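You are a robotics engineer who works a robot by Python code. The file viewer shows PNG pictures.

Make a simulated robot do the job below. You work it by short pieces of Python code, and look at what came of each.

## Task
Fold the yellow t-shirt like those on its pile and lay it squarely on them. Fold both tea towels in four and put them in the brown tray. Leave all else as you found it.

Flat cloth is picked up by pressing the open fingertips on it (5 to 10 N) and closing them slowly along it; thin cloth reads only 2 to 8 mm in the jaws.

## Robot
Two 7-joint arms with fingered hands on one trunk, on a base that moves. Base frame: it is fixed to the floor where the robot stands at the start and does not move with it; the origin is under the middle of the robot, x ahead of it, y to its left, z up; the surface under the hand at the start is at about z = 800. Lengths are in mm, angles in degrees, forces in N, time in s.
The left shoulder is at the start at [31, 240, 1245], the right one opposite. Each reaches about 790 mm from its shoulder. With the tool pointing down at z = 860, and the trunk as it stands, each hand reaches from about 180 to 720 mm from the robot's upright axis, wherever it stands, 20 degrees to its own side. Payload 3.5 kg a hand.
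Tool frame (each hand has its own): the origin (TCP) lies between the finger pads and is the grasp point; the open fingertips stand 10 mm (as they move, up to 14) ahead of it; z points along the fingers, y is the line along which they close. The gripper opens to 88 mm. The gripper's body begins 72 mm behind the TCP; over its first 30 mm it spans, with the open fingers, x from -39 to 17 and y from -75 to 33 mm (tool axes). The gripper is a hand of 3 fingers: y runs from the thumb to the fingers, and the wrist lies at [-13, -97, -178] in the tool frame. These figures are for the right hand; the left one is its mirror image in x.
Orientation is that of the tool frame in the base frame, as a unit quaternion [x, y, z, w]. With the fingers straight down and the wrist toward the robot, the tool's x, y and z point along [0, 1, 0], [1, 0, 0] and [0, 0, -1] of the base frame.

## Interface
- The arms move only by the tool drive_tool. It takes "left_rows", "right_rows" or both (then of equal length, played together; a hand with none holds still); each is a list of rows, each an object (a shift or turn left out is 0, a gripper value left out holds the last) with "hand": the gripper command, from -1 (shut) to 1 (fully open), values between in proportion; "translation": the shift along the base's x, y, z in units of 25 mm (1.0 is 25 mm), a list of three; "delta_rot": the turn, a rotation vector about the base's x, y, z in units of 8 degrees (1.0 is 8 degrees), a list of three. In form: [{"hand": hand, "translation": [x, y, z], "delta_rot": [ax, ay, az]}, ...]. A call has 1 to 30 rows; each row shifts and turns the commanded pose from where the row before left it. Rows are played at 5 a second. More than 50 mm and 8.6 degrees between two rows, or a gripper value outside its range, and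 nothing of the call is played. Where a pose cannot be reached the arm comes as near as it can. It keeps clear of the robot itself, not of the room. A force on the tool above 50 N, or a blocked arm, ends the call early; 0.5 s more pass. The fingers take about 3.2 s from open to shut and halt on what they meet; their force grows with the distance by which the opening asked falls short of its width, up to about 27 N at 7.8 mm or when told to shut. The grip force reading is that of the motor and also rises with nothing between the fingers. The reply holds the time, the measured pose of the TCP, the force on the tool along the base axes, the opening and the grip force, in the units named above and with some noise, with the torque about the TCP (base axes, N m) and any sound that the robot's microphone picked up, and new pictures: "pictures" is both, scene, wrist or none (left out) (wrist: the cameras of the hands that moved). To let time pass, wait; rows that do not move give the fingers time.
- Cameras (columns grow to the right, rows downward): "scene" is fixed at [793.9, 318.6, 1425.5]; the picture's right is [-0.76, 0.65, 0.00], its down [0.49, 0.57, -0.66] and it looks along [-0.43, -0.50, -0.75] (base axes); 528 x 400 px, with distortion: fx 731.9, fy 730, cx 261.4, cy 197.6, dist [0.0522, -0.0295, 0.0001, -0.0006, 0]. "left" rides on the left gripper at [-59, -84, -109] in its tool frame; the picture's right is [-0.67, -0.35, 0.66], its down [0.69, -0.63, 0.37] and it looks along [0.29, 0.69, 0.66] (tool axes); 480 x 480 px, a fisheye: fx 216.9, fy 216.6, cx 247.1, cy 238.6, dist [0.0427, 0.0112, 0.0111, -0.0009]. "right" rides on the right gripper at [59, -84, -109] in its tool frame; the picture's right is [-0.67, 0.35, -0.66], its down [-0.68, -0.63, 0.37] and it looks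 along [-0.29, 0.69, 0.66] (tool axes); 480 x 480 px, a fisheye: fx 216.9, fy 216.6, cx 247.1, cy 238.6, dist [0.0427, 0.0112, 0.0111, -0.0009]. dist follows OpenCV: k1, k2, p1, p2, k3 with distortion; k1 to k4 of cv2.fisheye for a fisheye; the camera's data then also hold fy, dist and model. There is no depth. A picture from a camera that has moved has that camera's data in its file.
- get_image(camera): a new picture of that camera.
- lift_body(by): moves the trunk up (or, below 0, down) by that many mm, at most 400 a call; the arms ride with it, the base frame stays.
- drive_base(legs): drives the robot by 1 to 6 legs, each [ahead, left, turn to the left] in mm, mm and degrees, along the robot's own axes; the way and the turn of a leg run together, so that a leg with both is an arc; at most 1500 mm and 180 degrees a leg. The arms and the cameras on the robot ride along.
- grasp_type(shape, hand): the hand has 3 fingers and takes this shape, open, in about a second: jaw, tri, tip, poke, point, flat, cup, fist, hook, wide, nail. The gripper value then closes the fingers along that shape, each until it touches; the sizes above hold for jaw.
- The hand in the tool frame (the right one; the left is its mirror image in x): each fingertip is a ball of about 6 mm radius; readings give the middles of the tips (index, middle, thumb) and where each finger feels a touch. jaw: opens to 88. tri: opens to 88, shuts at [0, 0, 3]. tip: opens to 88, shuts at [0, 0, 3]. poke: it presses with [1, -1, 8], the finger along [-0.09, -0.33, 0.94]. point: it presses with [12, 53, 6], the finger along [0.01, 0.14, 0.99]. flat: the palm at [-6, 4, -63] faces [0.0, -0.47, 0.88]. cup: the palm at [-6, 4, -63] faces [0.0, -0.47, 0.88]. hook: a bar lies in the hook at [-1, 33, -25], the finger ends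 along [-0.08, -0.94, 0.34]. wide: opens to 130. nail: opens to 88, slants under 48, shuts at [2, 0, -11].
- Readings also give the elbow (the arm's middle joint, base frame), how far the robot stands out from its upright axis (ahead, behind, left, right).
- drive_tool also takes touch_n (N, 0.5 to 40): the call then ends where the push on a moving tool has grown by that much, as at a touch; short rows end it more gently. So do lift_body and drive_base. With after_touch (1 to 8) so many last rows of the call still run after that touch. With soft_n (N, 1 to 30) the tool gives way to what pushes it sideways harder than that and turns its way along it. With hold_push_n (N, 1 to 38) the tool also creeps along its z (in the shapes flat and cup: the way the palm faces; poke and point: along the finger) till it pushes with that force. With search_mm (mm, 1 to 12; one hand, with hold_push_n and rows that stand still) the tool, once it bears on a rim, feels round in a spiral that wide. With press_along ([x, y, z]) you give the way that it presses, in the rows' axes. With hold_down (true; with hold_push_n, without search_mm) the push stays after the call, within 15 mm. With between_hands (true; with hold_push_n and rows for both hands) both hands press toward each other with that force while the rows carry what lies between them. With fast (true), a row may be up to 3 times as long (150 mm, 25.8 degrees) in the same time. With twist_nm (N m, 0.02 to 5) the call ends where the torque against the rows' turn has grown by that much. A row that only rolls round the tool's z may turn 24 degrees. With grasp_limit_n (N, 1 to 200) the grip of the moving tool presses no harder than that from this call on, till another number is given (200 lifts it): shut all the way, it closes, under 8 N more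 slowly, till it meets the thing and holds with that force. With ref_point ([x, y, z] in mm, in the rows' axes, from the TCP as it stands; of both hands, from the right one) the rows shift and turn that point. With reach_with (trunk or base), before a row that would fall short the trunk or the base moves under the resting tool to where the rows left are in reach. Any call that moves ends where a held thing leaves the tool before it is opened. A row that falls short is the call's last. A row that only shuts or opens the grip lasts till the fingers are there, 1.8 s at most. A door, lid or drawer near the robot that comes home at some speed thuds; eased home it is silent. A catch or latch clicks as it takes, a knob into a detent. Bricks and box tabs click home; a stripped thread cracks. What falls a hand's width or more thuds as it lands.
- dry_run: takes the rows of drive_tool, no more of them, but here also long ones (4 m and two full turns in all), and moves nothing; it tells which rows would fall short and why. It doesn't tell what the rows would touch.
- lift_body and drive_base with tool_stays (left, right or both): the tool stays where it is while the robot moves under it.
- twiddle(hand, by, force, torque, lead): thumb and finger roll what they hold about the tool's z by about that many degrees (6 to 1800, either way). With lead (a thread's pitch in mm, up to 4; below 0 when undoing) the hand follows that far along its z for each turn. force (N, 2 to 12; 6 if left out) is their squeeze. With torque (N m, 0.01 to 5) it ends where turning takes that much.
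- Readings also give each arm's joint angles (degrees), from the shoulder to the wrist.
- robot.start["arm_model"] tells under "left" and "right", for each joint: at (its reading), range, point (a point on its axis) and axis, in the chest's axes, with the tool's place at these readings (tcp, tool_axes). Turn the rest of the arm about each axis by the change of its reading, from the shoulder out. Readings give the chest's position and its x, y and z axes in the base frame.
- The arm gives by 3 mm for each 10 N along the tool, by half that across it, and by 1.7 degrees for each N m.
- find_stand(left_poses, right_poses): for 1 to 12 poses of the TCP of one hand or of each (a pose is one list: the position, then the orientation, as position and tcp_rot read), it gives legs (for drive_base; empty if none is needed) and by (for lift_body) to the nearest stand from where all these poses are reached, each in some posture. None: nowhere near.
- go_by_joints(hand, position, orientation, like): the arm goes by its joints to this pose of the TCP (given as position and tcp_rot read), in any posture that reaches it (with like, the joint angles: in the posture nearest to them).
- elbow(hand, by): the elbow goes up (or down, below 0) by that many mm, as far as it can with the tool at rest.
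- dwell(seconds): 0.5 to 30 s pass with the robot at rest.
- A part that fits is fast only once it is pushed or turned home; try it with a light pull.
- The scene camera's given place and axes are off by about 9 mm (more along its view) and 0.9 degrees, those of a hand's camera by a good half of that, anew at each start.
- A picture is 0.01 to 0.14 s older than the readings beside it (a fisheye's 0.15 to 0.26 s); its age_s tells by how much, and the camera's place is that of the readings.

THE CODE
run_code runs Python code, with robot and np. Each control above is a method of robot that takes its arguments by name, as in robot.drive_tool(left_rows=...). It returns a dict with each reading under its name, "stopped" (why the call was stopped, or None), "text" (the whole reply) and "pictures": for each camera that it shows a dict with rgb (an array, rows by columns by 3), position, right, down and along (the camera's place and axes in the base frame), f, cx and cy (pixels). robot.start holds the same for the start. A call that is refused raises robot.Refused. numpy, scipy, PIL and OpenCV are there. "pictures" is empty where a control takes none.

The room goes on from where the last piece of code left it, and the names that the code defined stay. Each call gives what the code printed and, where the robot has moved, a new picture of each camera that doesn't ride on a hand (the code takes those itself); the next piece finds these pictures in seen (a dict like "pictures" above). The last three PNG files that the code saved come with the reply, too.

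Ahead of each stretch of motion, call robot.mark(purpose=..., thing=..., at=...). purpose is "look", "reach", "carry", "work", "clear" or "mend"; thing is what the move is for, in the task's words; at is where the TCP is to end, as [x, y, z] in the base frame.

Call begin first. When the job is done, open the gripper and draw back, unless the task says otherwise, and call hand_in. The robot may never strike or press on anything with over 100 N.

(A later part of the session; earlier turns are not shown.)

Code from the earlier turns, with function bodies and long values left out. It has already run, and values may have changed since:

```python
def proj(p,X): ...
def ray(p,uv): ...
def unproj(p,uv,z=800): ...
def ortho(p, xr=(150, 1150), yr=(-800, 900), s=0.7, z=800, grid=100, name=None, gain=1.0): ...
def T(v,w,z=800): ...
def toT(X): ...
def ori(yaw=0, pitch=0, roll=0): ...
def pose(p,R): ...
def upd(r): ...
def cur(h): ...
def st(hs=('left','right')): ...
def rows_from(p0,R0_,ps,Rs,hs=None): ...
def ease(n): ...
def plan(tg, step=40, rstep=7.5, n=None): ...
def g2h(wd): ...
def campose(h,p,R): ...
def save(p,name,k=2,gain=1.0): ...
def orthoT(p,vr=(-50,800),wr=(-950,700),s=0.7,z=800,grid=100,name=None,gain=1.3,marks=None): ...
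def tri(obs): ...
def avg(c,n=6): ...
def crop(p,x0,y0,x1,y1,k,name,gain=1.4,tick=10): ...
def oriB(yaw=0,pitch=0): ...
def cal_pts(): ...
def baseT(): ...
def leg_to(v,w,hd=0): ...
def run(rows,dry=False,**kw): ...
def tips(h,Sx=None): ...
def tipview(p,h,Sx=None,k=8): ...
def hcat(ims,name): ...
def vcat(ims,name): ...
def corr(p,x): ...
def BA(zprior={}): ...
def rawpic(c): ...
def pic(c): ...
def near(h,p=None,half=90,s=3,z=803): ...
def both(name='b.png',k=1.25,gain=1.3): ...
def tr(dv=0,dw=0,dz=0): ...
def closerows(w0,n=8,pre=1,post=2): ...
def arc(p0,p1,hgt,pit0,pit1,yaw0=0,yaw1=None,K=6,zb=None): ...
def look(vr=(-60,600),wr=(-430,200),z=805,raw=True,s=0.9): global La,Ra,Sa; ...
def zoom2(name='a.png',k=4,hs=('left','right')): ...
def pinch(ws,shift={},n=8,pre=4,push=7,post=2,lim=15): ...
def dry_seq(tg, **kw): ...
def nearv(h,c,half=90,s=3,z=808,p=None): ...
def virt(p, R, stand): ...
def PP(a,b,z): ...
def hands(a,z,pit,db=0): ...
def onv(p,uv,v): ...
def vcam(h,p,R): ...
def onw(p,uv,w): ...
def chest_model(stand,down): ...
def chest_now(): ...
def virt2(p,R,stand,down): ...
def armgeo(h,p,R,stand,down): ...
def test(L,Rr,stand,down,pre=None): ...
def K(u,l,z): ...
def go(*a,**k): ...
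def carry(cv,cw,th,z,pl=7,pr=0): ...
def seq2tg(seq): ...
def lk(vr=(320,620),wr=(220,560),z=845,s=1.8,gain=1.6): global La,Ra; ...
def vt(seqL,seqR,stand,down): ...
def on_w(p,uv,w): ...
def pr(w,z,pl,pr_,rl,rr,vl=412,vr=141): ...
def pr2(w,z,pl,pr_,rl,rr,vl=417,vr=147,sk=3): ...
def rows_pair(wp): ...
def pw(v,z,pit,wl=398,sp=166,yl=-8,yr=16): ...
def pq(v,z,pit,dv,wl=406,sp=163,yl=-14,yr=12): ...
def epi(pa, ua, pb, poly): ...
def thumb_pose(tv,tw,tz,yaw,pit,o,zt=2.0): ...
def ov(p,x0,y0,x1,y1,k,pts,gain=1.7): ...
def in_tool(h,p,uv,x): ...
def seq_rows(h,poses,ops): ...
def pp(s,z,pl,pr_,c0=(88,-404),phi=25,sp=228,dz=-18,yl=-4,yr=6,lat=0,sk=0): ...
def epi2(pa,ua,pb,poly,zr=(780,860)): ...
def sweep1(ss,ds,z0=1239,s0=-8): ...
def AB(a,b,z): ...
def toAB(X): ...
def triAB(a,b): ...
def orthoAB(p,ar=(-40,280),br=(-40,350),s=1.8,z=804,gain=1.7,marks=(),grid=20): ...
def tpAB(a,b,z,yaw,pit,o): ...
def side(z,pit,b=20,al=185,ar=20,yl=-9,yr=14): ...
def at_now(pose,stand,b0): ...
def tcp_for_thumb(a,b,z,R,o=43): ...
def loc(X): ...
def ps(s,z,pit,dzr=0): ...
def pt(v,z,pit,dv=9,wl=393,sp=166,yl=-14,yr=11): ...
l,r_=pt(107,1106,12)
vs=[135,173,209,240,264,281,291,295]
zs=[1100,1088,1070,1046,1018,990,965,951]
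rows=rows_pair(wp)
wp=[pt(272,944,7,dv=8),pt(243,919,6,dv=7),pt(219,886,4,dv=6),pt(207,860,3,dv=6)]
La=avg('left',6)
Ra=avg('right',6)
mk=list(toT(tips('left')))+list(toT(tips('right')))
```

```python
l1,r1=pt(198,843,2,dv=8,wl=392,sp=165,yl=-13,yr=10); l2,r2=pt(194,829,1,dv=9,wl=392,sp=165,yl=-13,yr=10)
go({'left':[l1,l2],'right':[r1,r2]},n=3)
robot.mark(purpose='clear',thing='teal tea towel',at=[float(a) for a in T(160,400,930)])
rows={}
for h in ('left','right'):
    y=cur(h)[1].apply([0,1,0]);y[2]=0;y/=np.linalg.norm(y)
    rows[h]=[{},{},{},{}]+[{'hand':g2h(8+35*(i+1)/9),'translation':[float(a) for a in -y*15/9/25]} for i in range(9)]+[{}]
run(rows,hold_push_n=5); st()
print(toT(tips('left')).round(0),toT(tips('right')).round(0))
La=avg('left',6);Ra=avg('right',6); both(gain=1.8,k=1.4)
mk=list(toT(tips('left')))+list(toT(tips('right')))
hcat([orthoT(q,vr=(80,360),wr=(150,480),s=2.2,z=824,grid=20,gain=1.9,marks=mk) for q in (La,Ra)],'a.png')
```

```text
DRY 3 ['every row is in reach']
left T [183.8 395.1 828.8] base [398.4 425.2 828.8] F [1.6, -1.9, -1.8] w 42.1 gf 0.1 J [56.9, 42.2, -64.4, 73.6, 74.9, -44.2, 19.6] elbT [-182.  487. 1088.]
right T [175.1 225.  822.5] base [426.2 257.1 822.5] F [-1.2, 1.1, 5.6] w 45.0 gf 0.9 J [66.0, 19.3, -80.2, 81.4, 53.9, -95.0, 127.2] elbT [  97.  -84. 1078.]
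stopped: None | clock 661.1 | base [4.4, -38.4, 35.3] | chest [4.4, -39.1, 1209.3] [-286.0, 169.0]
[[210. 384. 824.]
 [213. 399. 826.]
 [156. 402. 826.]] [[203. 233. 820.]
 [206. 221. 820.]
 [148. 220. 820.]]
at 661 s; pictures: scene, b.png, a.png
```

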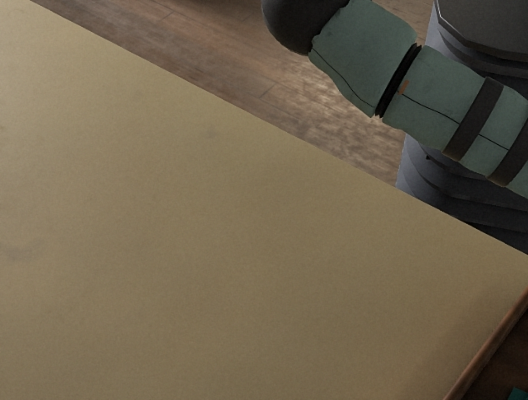

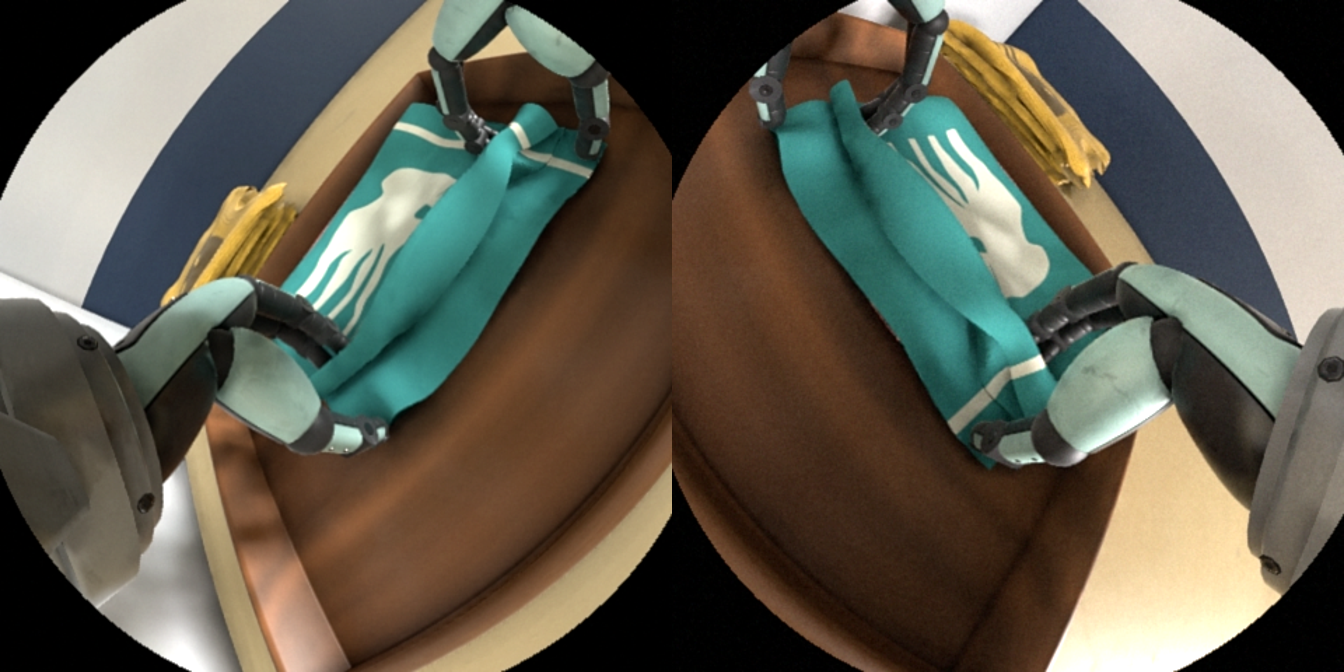

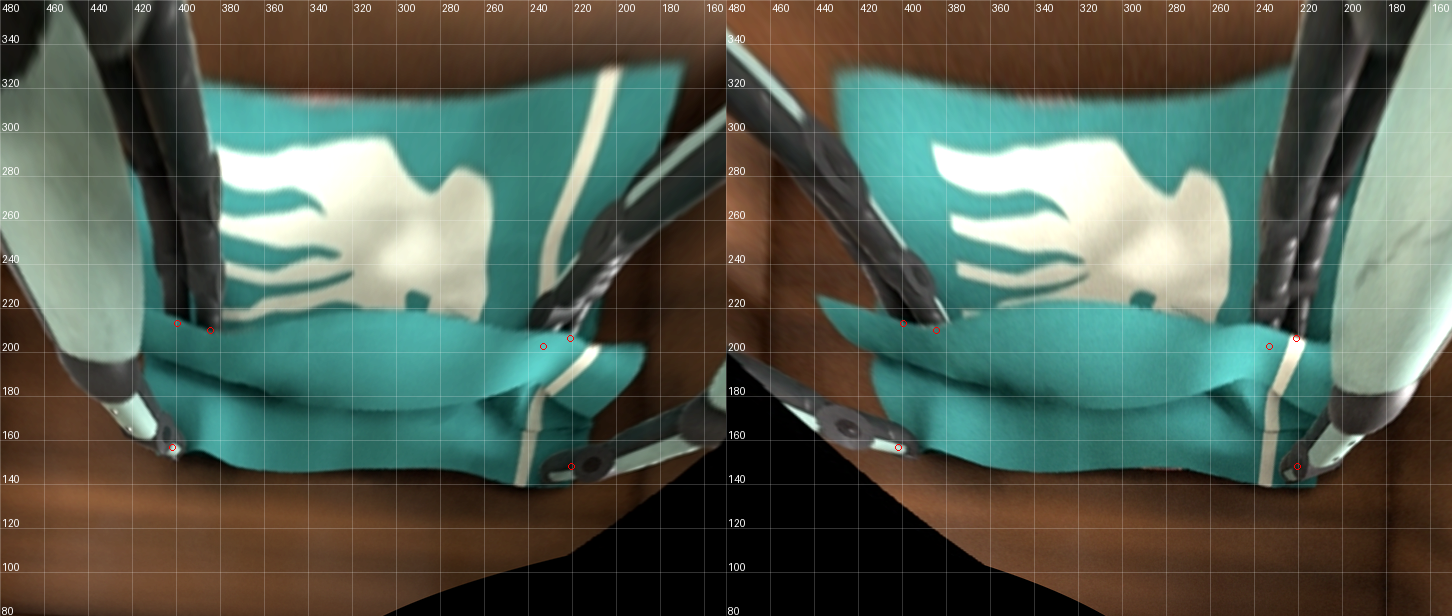

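```python
pl,pr_=toT(cur('left')[0]),toT(cur('right')[0]); Rl,Rr=cur('left')[1],cur('right')[1]
Lp=[(T(pl[0]+d,pl[1],z),Rl) for d,z in [(0,838),(1,850),(4,860),(8,864),(11,865)]]
Rp=[(T(pr_[0]+d,pr_[1],z),Rr) for d,z in [(0,833),(1,846),(4,857),(8,862),(12,863)]]
ops=[43,43,38,33,28]
run({'left':seq_rows('left',Lp,ops),'right':seq_rows('right',Rp,ops)}); st()
La=avg('left',10);Ra=avg('right',10); both(gain=1.8,k=1.4)
mk=list(toT(tips('left')))+list(toT(tips('right')))
hcat([orthoT(q,vr=(110,340),wr=(170,450),s=2.6,z=832,grid=20,gain=1.9,marks=mk) for q in (La,Ra)],'a.png')
hcat([ov(La,225,70,465,350,3,[],2.2),ov(Ra,20,70,290,380,3,[],2.6)],'c.png')
```

```text
left T [195.  395.  864.8] base [409.4 427.5 864.8] F [-1.2, -2.4, -2.7] w 29.8 gf 6.6 J [60.2, 43.6, -63.4, 75.5, 78.1, -48.6, 21.5] elbT [-175.  492. 1106.]
right T [187.5 224.7 862.3] base [438.3 259.5 862.3] F [-2.7, -0.7, -0.9] w 30.1 gf 2.7 J [68.4, 22.0, -76.4, 85.1, 58.8, -99.3, 126.0] elbT [ 108.  -90. 1095.]
stopped: None | clock 662.7 | base [4.4, -38.4, 35.3] | chest [5.3, -38.7, 1209.2] [-286.0, 169.0]
at 663 s; pictures: scene, b.png, a.png, c.png
```

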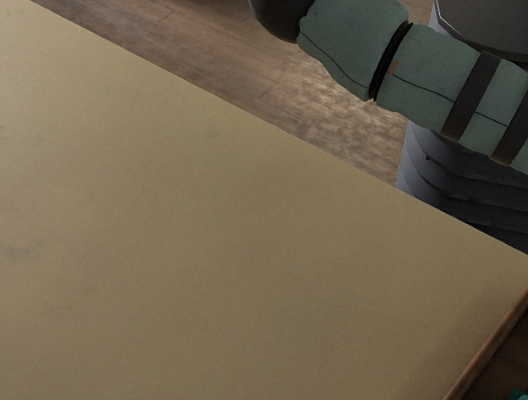

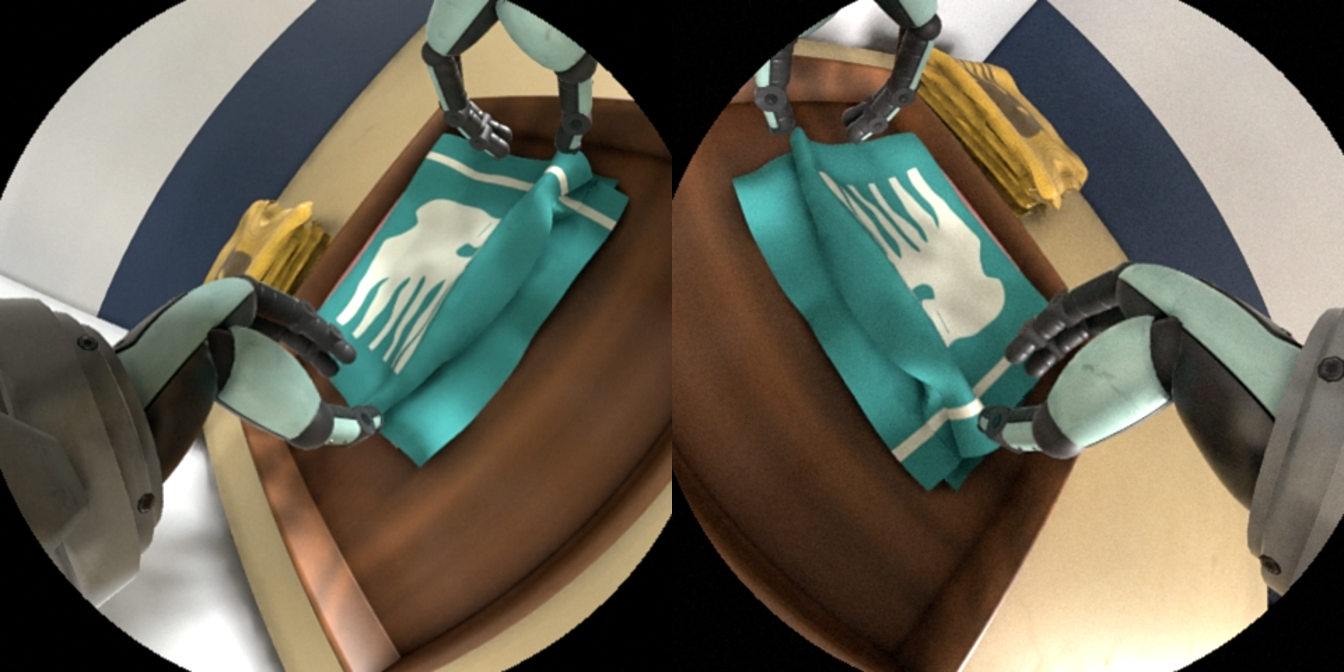

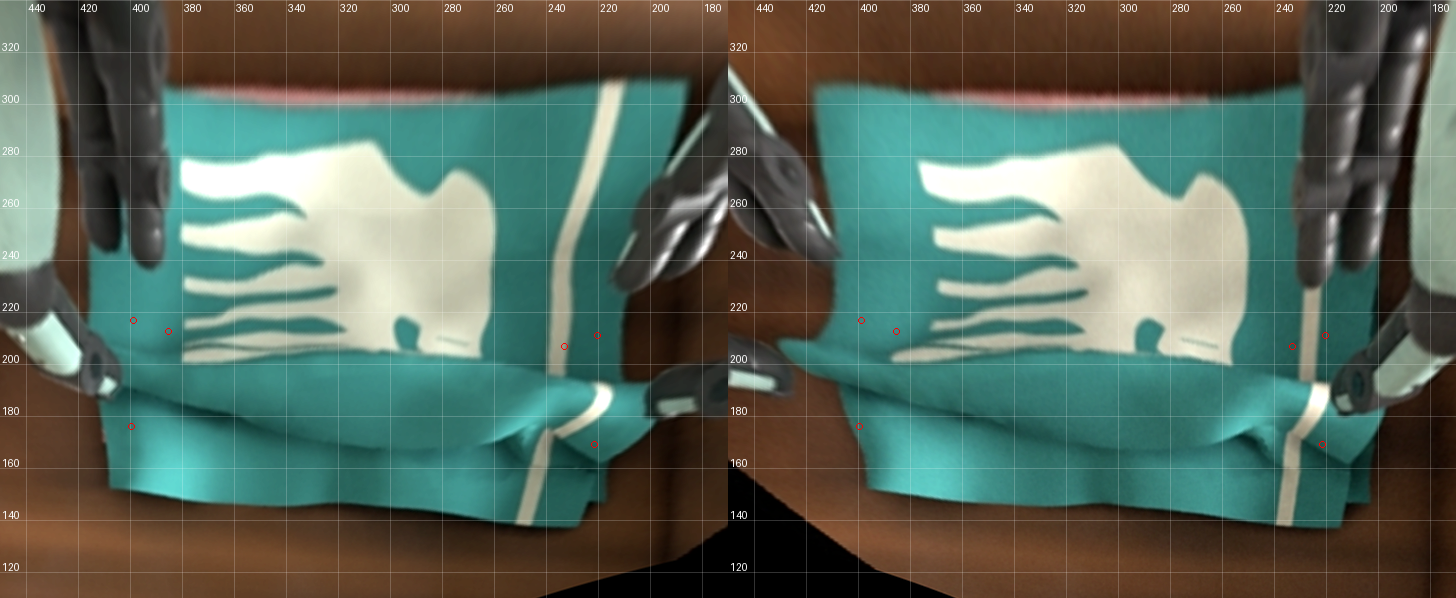

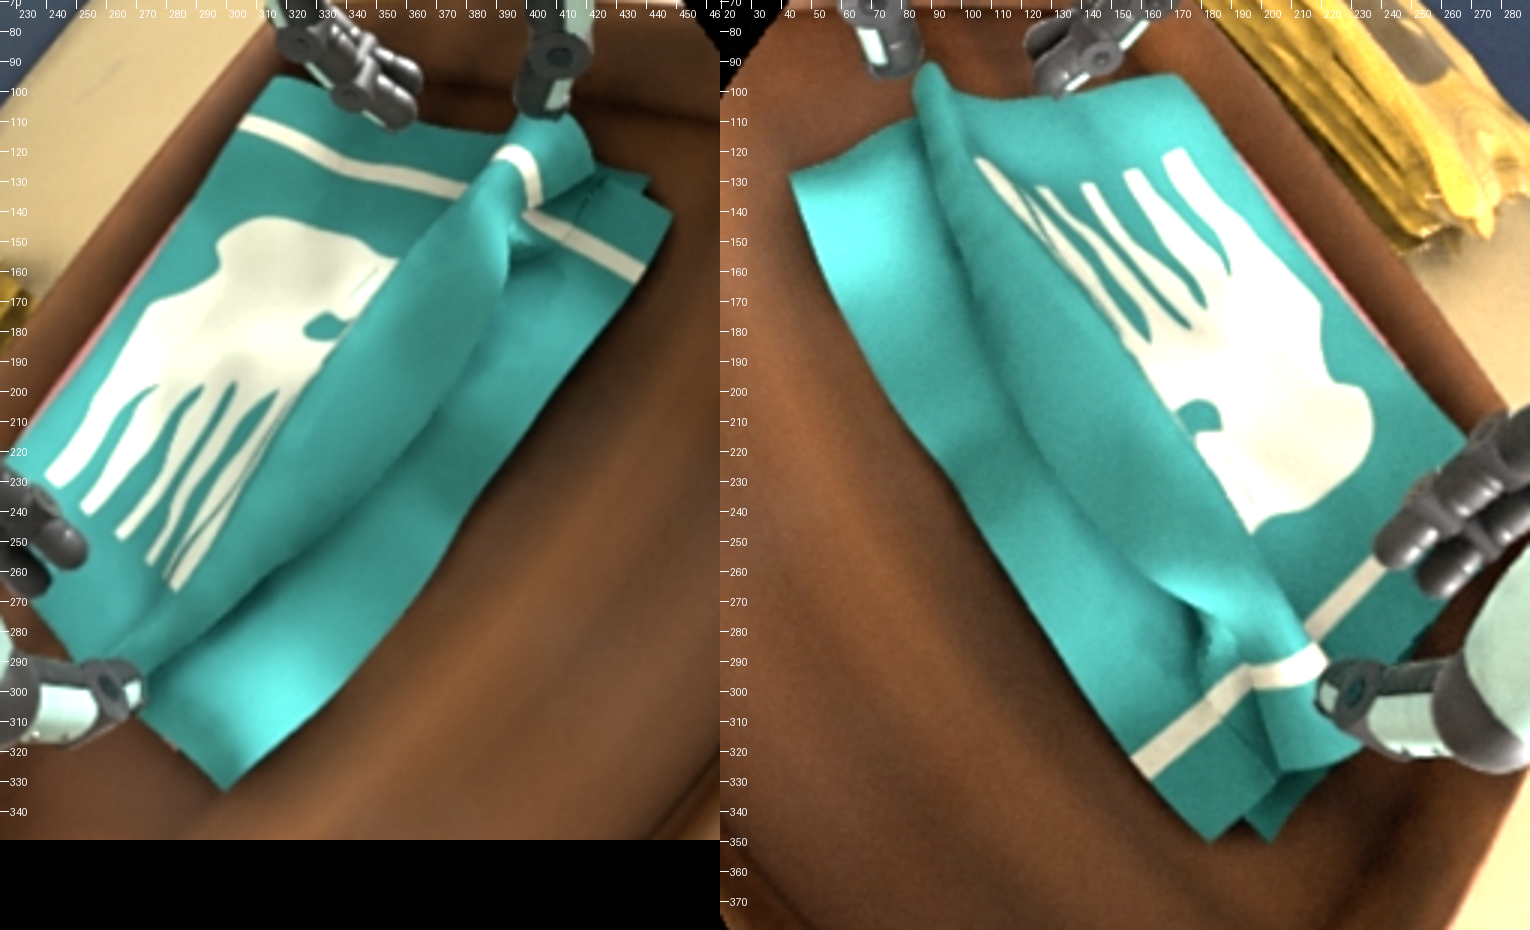

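```python
for nm,a,b in [('crest stripe',(392,121),(217,290)),('top rim stripe',(401,138),(193,295)),('low rim stripe',(411,149),(181,305)),('hem stripe',(436,161),(157,326)),('top corner',(421,126),(204,326)),('hem corner',(447,141),(180,350)),('hem corner2',(440,128),(200,350)),
  ('trunk end',(282,265),(102,123)),('leg2',(274,257),(123,132)),('leg3',(263,248),(139,131)),('leg5',(241,229),(168,120)),('hem L',(298,333),(40,128)),('fold R stripe',(305,110),(270,222)),('head',(356,156),(194,246))]:
    X,e=tri([(La,a),(Ra,b)]); print(nm,X.round(0),e)
rimR=[(85,112),(90,140),(97,165),(108,195),(122,222),(140,248),(160,266),(178,276)]
for ua in [(272,290),(290,277),(310,262),(335,243),(360,218),(380,192),(392,165)]:
    b=epi(La,ua,Ra,rimR); print('rim',ua,b[0].round(0),b[1])
hcat([ov(La,225,245,325,340,7,[],2.2),ov(Ra,30,60,140,170,7,[],2.6)],'a.png')
```

```text
crest stripe [187. 223. 836.] [0.9, 0.9]
top rim stripe [176. 232. 826.] [1.8, 1.8]
low rim stripe [169. 231. 813.] [1.7, 1.7]
hem stripe [145. 233. 809.] [1.8, 1.8]
top corner [167. 208. 820.] [1.6, 1.6]
hem corner [145. 207. 808.] [1.6, 1.6]
hem corner2 [156. 194. 808.] [1.6, 1.6]
trunk end [192. 377. 843.] [1.7, 1.7]
leg2 [221. 380. 823.] [1.4, 1.4]
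leg3 [243. 382. 818.] [1.8, 1.8]
leg5 [277. 380. 829.] [1.8, 1.8]
hem L [159. 414. 815.] [1.5, 1.5]
fold R stripe [289. 226. 842.] [2.0, 2.0]
head [212. 258. 818.] [2.1, 2.1]
rim (272, 290) [189. 398. 838.] 2.0
rim (290, 277) [175. 378. 854.] 0.0
rim (310, 262) [170. 362. 853.] 0.1
rim (335, 243) [164. 343. 851.] 0.1
rim (360, 218) [158. 321. 854.] 0.0
rim (380, 192) [148. 307. 869.] 0.0
rim (392, 165) [178. 254. 816.] 0.0
at 663 s; pictures: a.png
```

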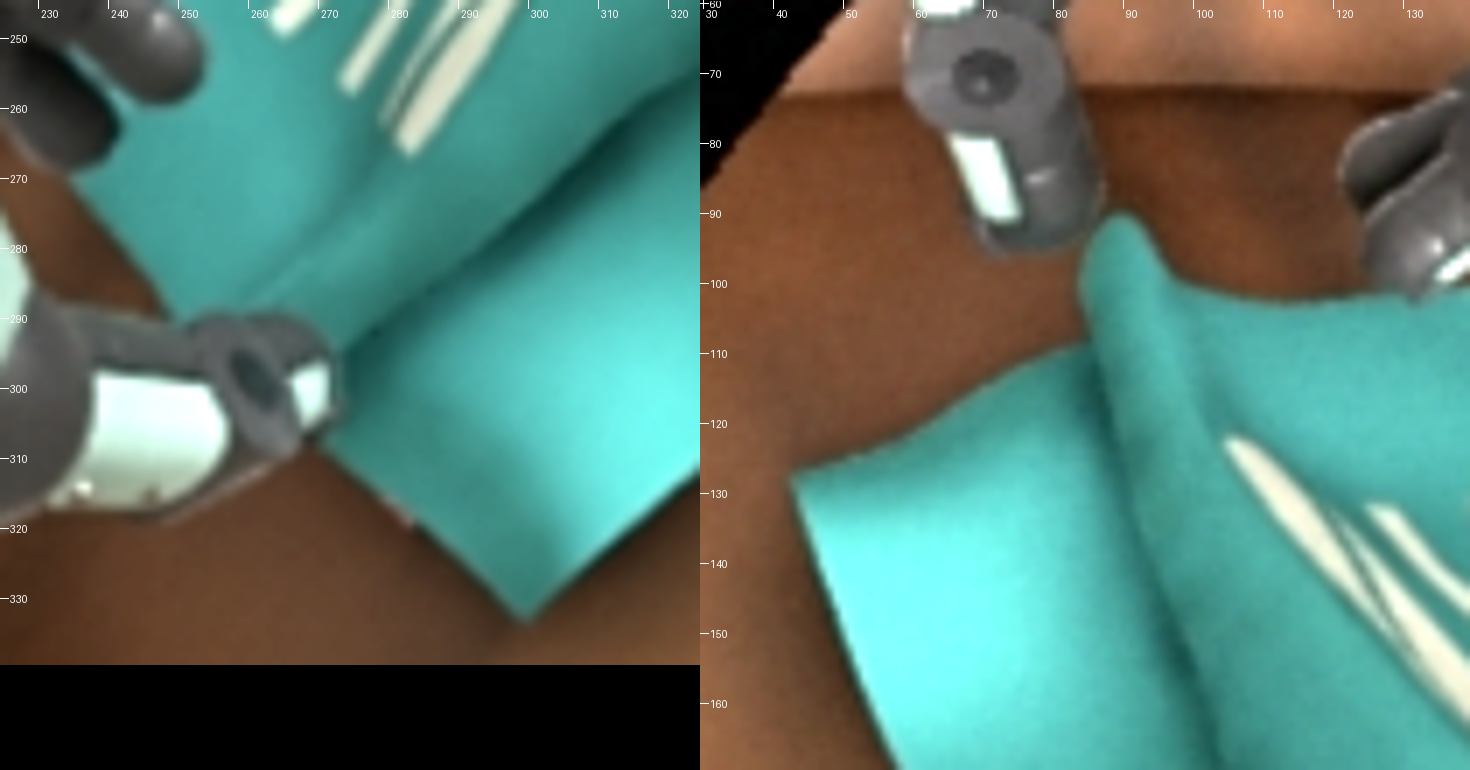

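```python
robot.mark(purpose='work',thing='teal tea towel',at=[float(a) for a in T(190,393,830)])
o=28
Lp=[thumb_pose(v_,w_,z_,-13,1,o,2.4) for v_,w_,z_ in [(176,397,854),(179,395,847),(185,394,841),(191,394,836),(194,394,833)]]
Rp=[thumb_pose(v_,w_,z_,10,2,o,2.4) for v_,w_,z_ in [(172,224,852),(175,226,844),(178,227,837),(181,227,831),(182,227,827)]]
rows={'left':seq_rows('left',Lp,[o]*5),'right':seq_rows('right',Rp,[o]*5)}
r=run(rows,dry=True); assert 'every row is in reach' in r['text']
run(rows); st(); print(toT(tips('left')).round(0),toT(tips('right')).round(0))
La=avg('left',8);Ra=avg('right',8)
hcat([ov(La,215,60,475,370,3,[],2.2),ov(Ra,10,50,290,380,3,[],2.6)],'c.png')
```

```text
DRY 5 ['every row is in reach']
left T [213.9 389.2 836.3] base [429.1 425.8 836.3] F [-0.3, -1.7, 0.4] w 28.2 gf 0.0 J [60.2, 36.9, -63.7, 65.0, 79.2, -45.2, 14.7] elbT [-156.  467. 1092.]
right T [202.6 230.6 829.8] base [451.8 268.5 829.8] F [-1.4, 0.1, 2.9] w 29.2 gf 0.1 J [67.8, 18.7, -79.5, 76.0, 53.9, -91.0, 122.3] elbT [ 100.  -77. 1087.]
stopped: None | clock 664.2 | base [4.4, -38.4, 35.3] | chest [4.9, -39.0, 1210.3] [-286.0, 169.0]
[[233. 380. 833.]
 [235. 393. 833.]
 [194. 394. 833.]] [[222. 239. 828.]
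 [224. 225. 827.]
 [182. 228. 827.]]
at 664 s; pictures: scene, c.png
```

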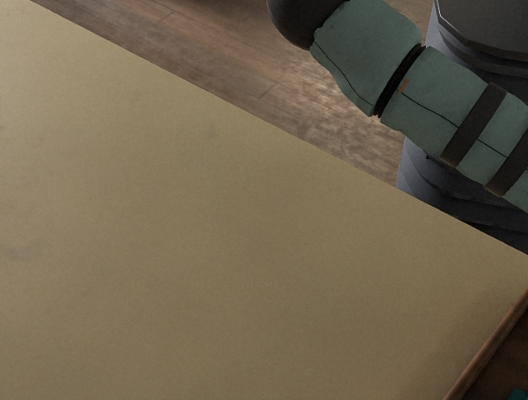

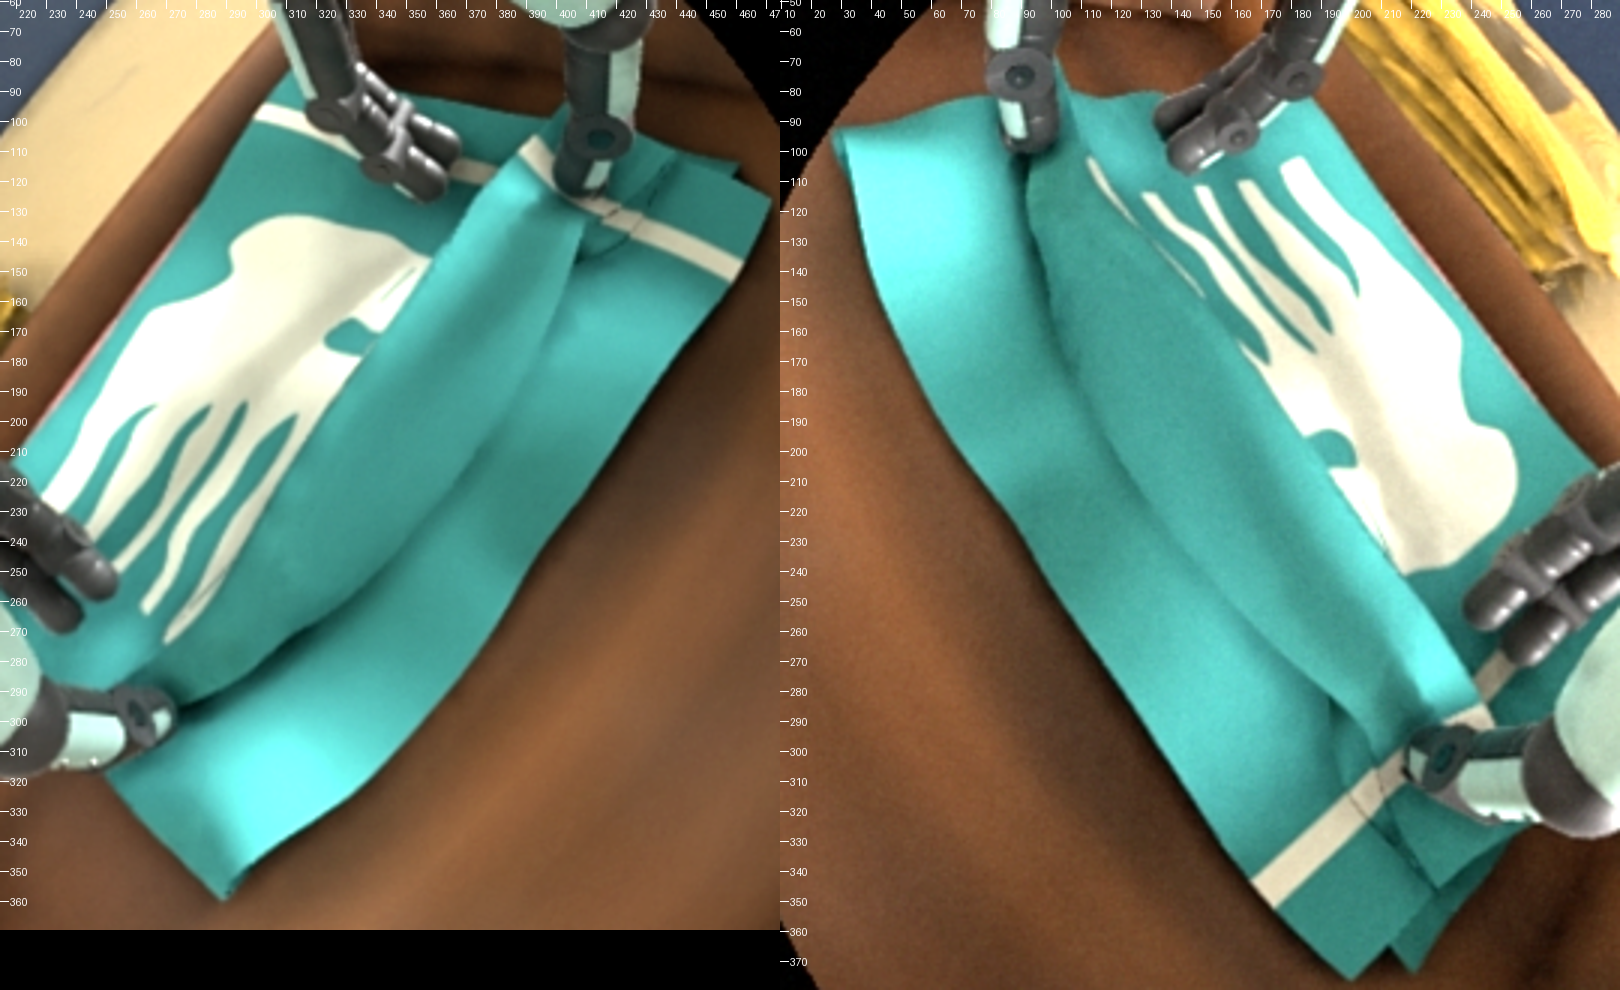

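```python
La=avg('left',14);Ra=avg('right',14)
hcat([ov(La,225,250,325,340,7,[],2.6),ov(Ra,45,50,145,150,7,[],3.0)],'a.png')
mk=list(toT(tips('left')))+list(toT(tips('right')))
hcat([orthoT(q,vr=(130,260),wr=(320,440),s=5.5,z=828,grid=10,gain=2.3,marks=mk) for q in (La,Ra)],'b.png')
print('trunk',tri([(La,(269,274)),(Ra,(112,112))]))
```

```text
trunk (array([212.87156153, 382.69276674, 819.57588289]), [1.4, 1.4])
at 664 s; pictures: a.png, b.png
```

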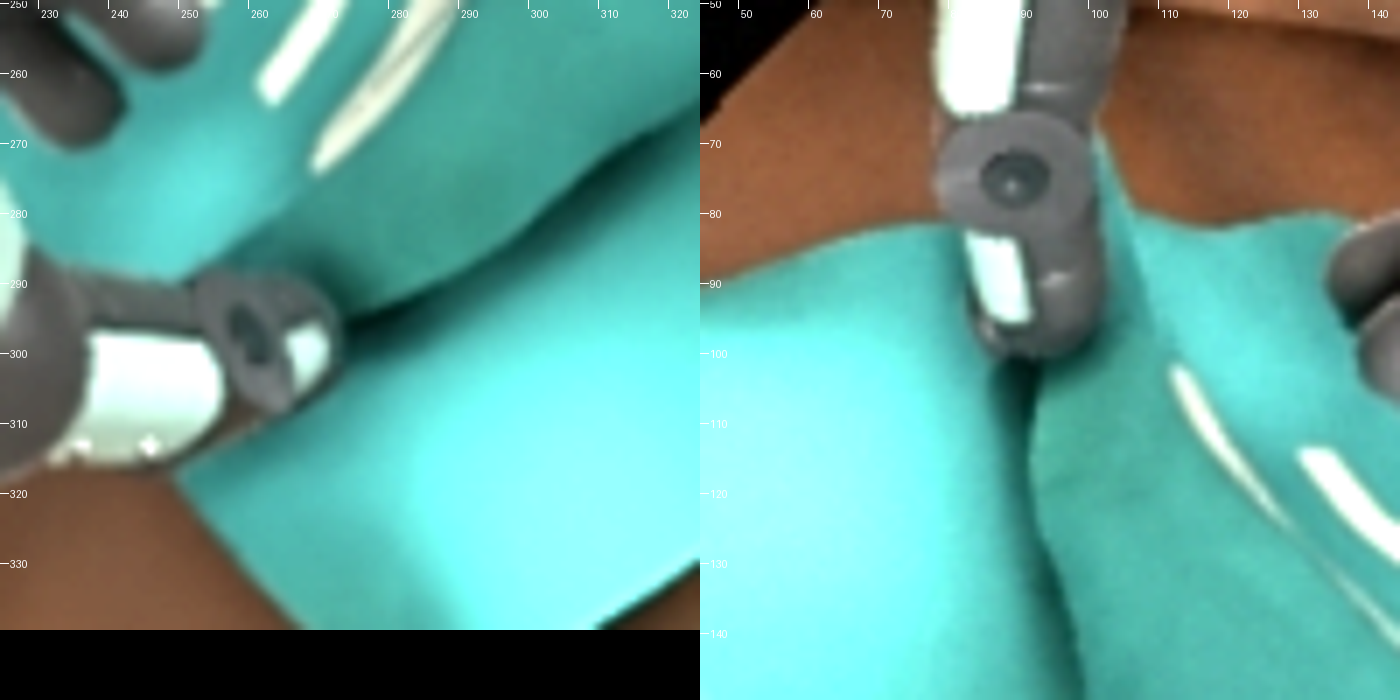

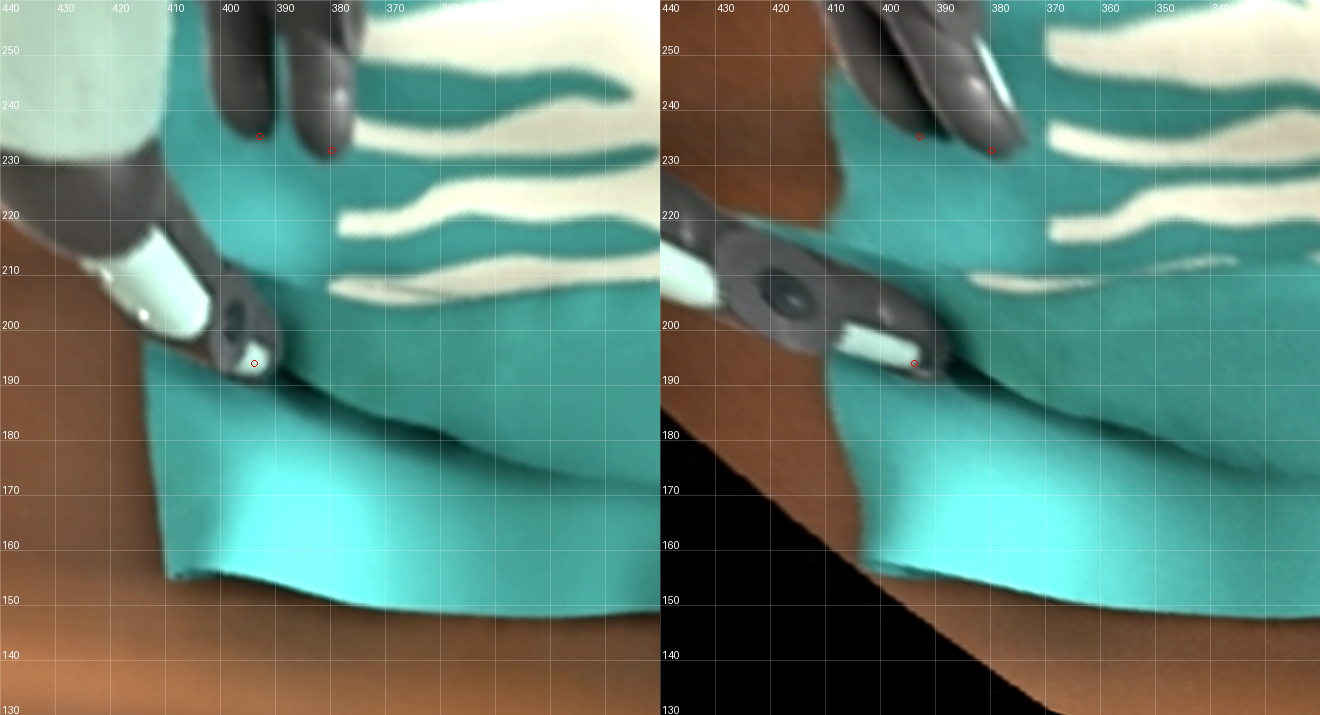

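```python
robot.mark(purpose='work',thing='teal tea towel',at=[float(a) for a in T(190,228,823)])
y=cur('right')[1].apply([0,1,0]);y[2]=0;y/=np.linalg.norm(y)
rs=[{},{},{}]+[{'hand':g2h(29+27*(i+1)/7),'translation':[float(a) for a in -y*13.5/7/25]} for i in range(7)]+[{}]
run({'right':rs},hold_push_n=5.5); st(); print(toT(tips('right')).round(0))
La=avg('left',8);Ra=avg('right',8)
hcat([ov(La,215,60,475,370,3,[],2.2),ov(Ra,10,50,290,380,3,[],2.6)],'c.png')
mk=list(toT(tips('left')))+list(toT(tips('right')))
hcat([orthoT(q,vr=(110,340),wr=(170,450),s=2.6,z=824,grid=20,gain=2.0,marks=mk) for q in (La,Ra)],'a.png')
```

```text
left T [213.8 389.3 836.4] base [429.  425.9 836.4] F [-0.2, -1.7, 0.2] w 28.8 gf 0.1 J [60.2, 37.0, -63.7, 65.0, 79.1, -45.2, 14.7] elbT [-156.  467. 1092.]
right T [189.2 228.4 821.8] base [439.2 263.5 821.8] F [-0.5, -0.4, 3.2] w 52.9 gf 0.1 J [66.4, 18.3, -79.9, 77.7, 52.9, -92.7, 124.5] elbT [  97.  -78. 1080.]
stopped: None | clock 666.6 | base [4.4, -38.4, 35.3] | chest [4.9, -39.1, 1210.3] [-286.0, 169.0]
[[222. 239. 820.]
 [224. 225. 821.]
 [155. 222. 819.]]
at 667 s; pictures: scene, c.png, a.png
```

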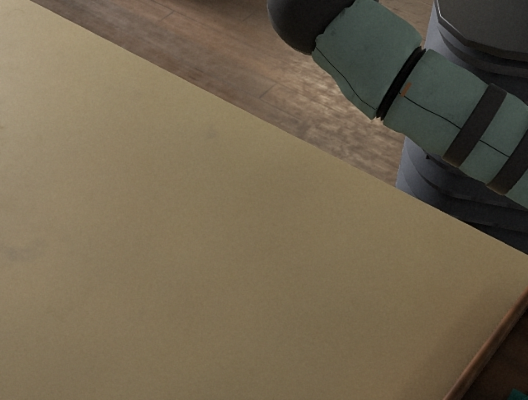

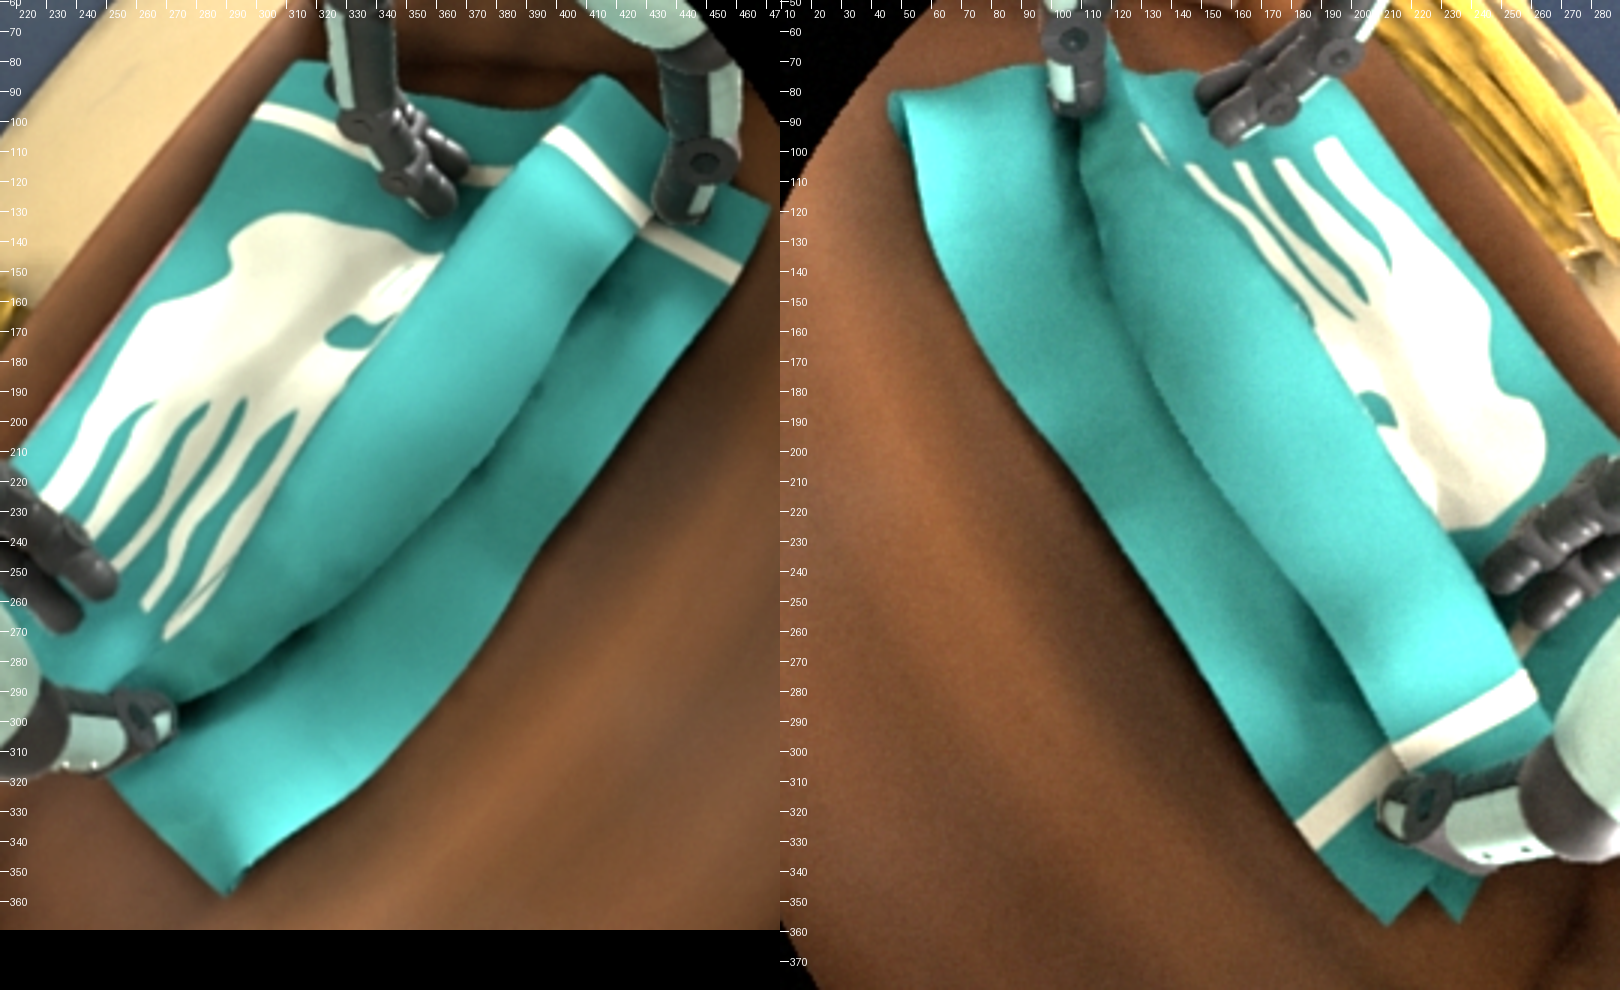

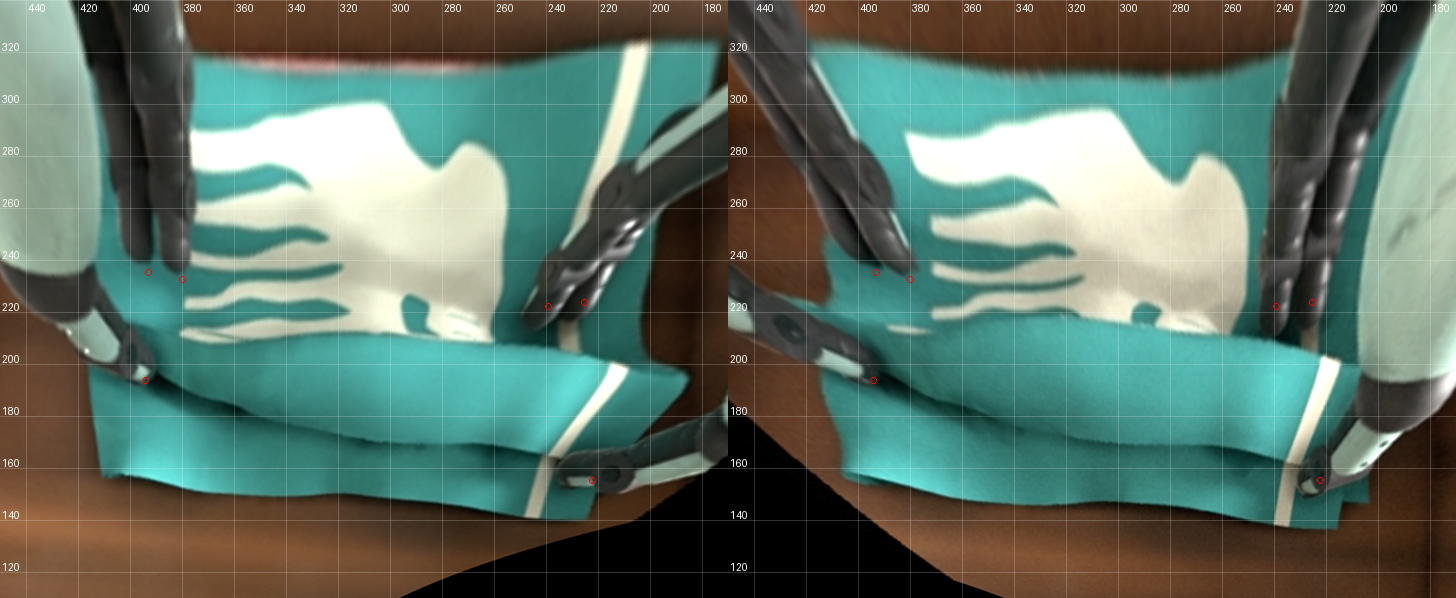

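```python
pr_=toT(cur('right')[0])
o=24
Lp=[thumb_pose(v_,w_,z_,yw,pt_,o,2.4) for v_,w_,z_,yw,pt_ in [(190,394,841,-13,2),(186,390,852,-12,4),(184,375,858,-11,7),(183,355,858,-10,10),(183,341,853,-9,12),(183,338,843,-9,12),(183,338,834,-9,12),(183,338,828,-9,12)]]
Rp=[(T(v_,w_,z_),ori(yw,pt_)) for v_,w_,z_,yw,pt_ in [(189,228,834,10,2),(188,224,854,12,2),(186,205,876,16,3),(183,180,894,20,4),(180,162,904,23,5),(178,153,909,25,5),(178,150,910,25,5),(178,150,910,25,5)]]
rows={'left':seq_rows('left',Lp,[28,28,24,24,24,24,24,24]),'right':rows_from(*cur('right'),[p for p,R in Rp],[R for p,R in Rp])}
r=run(rows,dry=True); assert 'every row is in reach' in r['text']
robot.mark(purpose='work',thing='teal tea towel',at=[float(a) for a in Lp[-1][0]])
run(rows); st(); print(toT(tips('left')).round(0))
La=avg('left',8);Ra=avg('right',8)
mk=list(toT(tips('left')))
hcat([orthoT(q,vr=(110,340),wr=(170,450),s=2.6,z=824,grid=20,gain=2.0,marks=mk) for q in (La,Ra)],'a.png')
hcat([ov(La,180,100,440,410,3,[],2.2),ov(Ra,10,50,230,330,3,[],2.6)],'c.png')
```

```text
DRY 8 ['every row is in reach']
left T [200.9 335.1 834.3] base [427.9 370.2 834.3] F [-0.4, -2.4, 1.2] w 24.4 gf 0.0 J [49.4, 36.9, -58.2, 81.6, 45.9, -41.1, 40.9] elbT [-193.  467. 1049.]
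right T [177.8 150.7 909.7] base [444.6 185.1 909.7] F [0.1, -0.8, -0.3] w 53.7 gf 0.0 J [67.1, 42.1, -76.9, 111.6, 55.3, -94.1, 116.8] elbT [ 132. -187. 1128.]
stopped: None | clock 669.3 | base [4.4, -38.4, 35.3] | chest [5.0, -39.7, 1210.2] [-286.0, 169.0]
[[218. 326. 835.]
 [220. 342. 835.]
 [183. 338. 828.]]
at 669 s; pictures: scene, a.png, c.png
```

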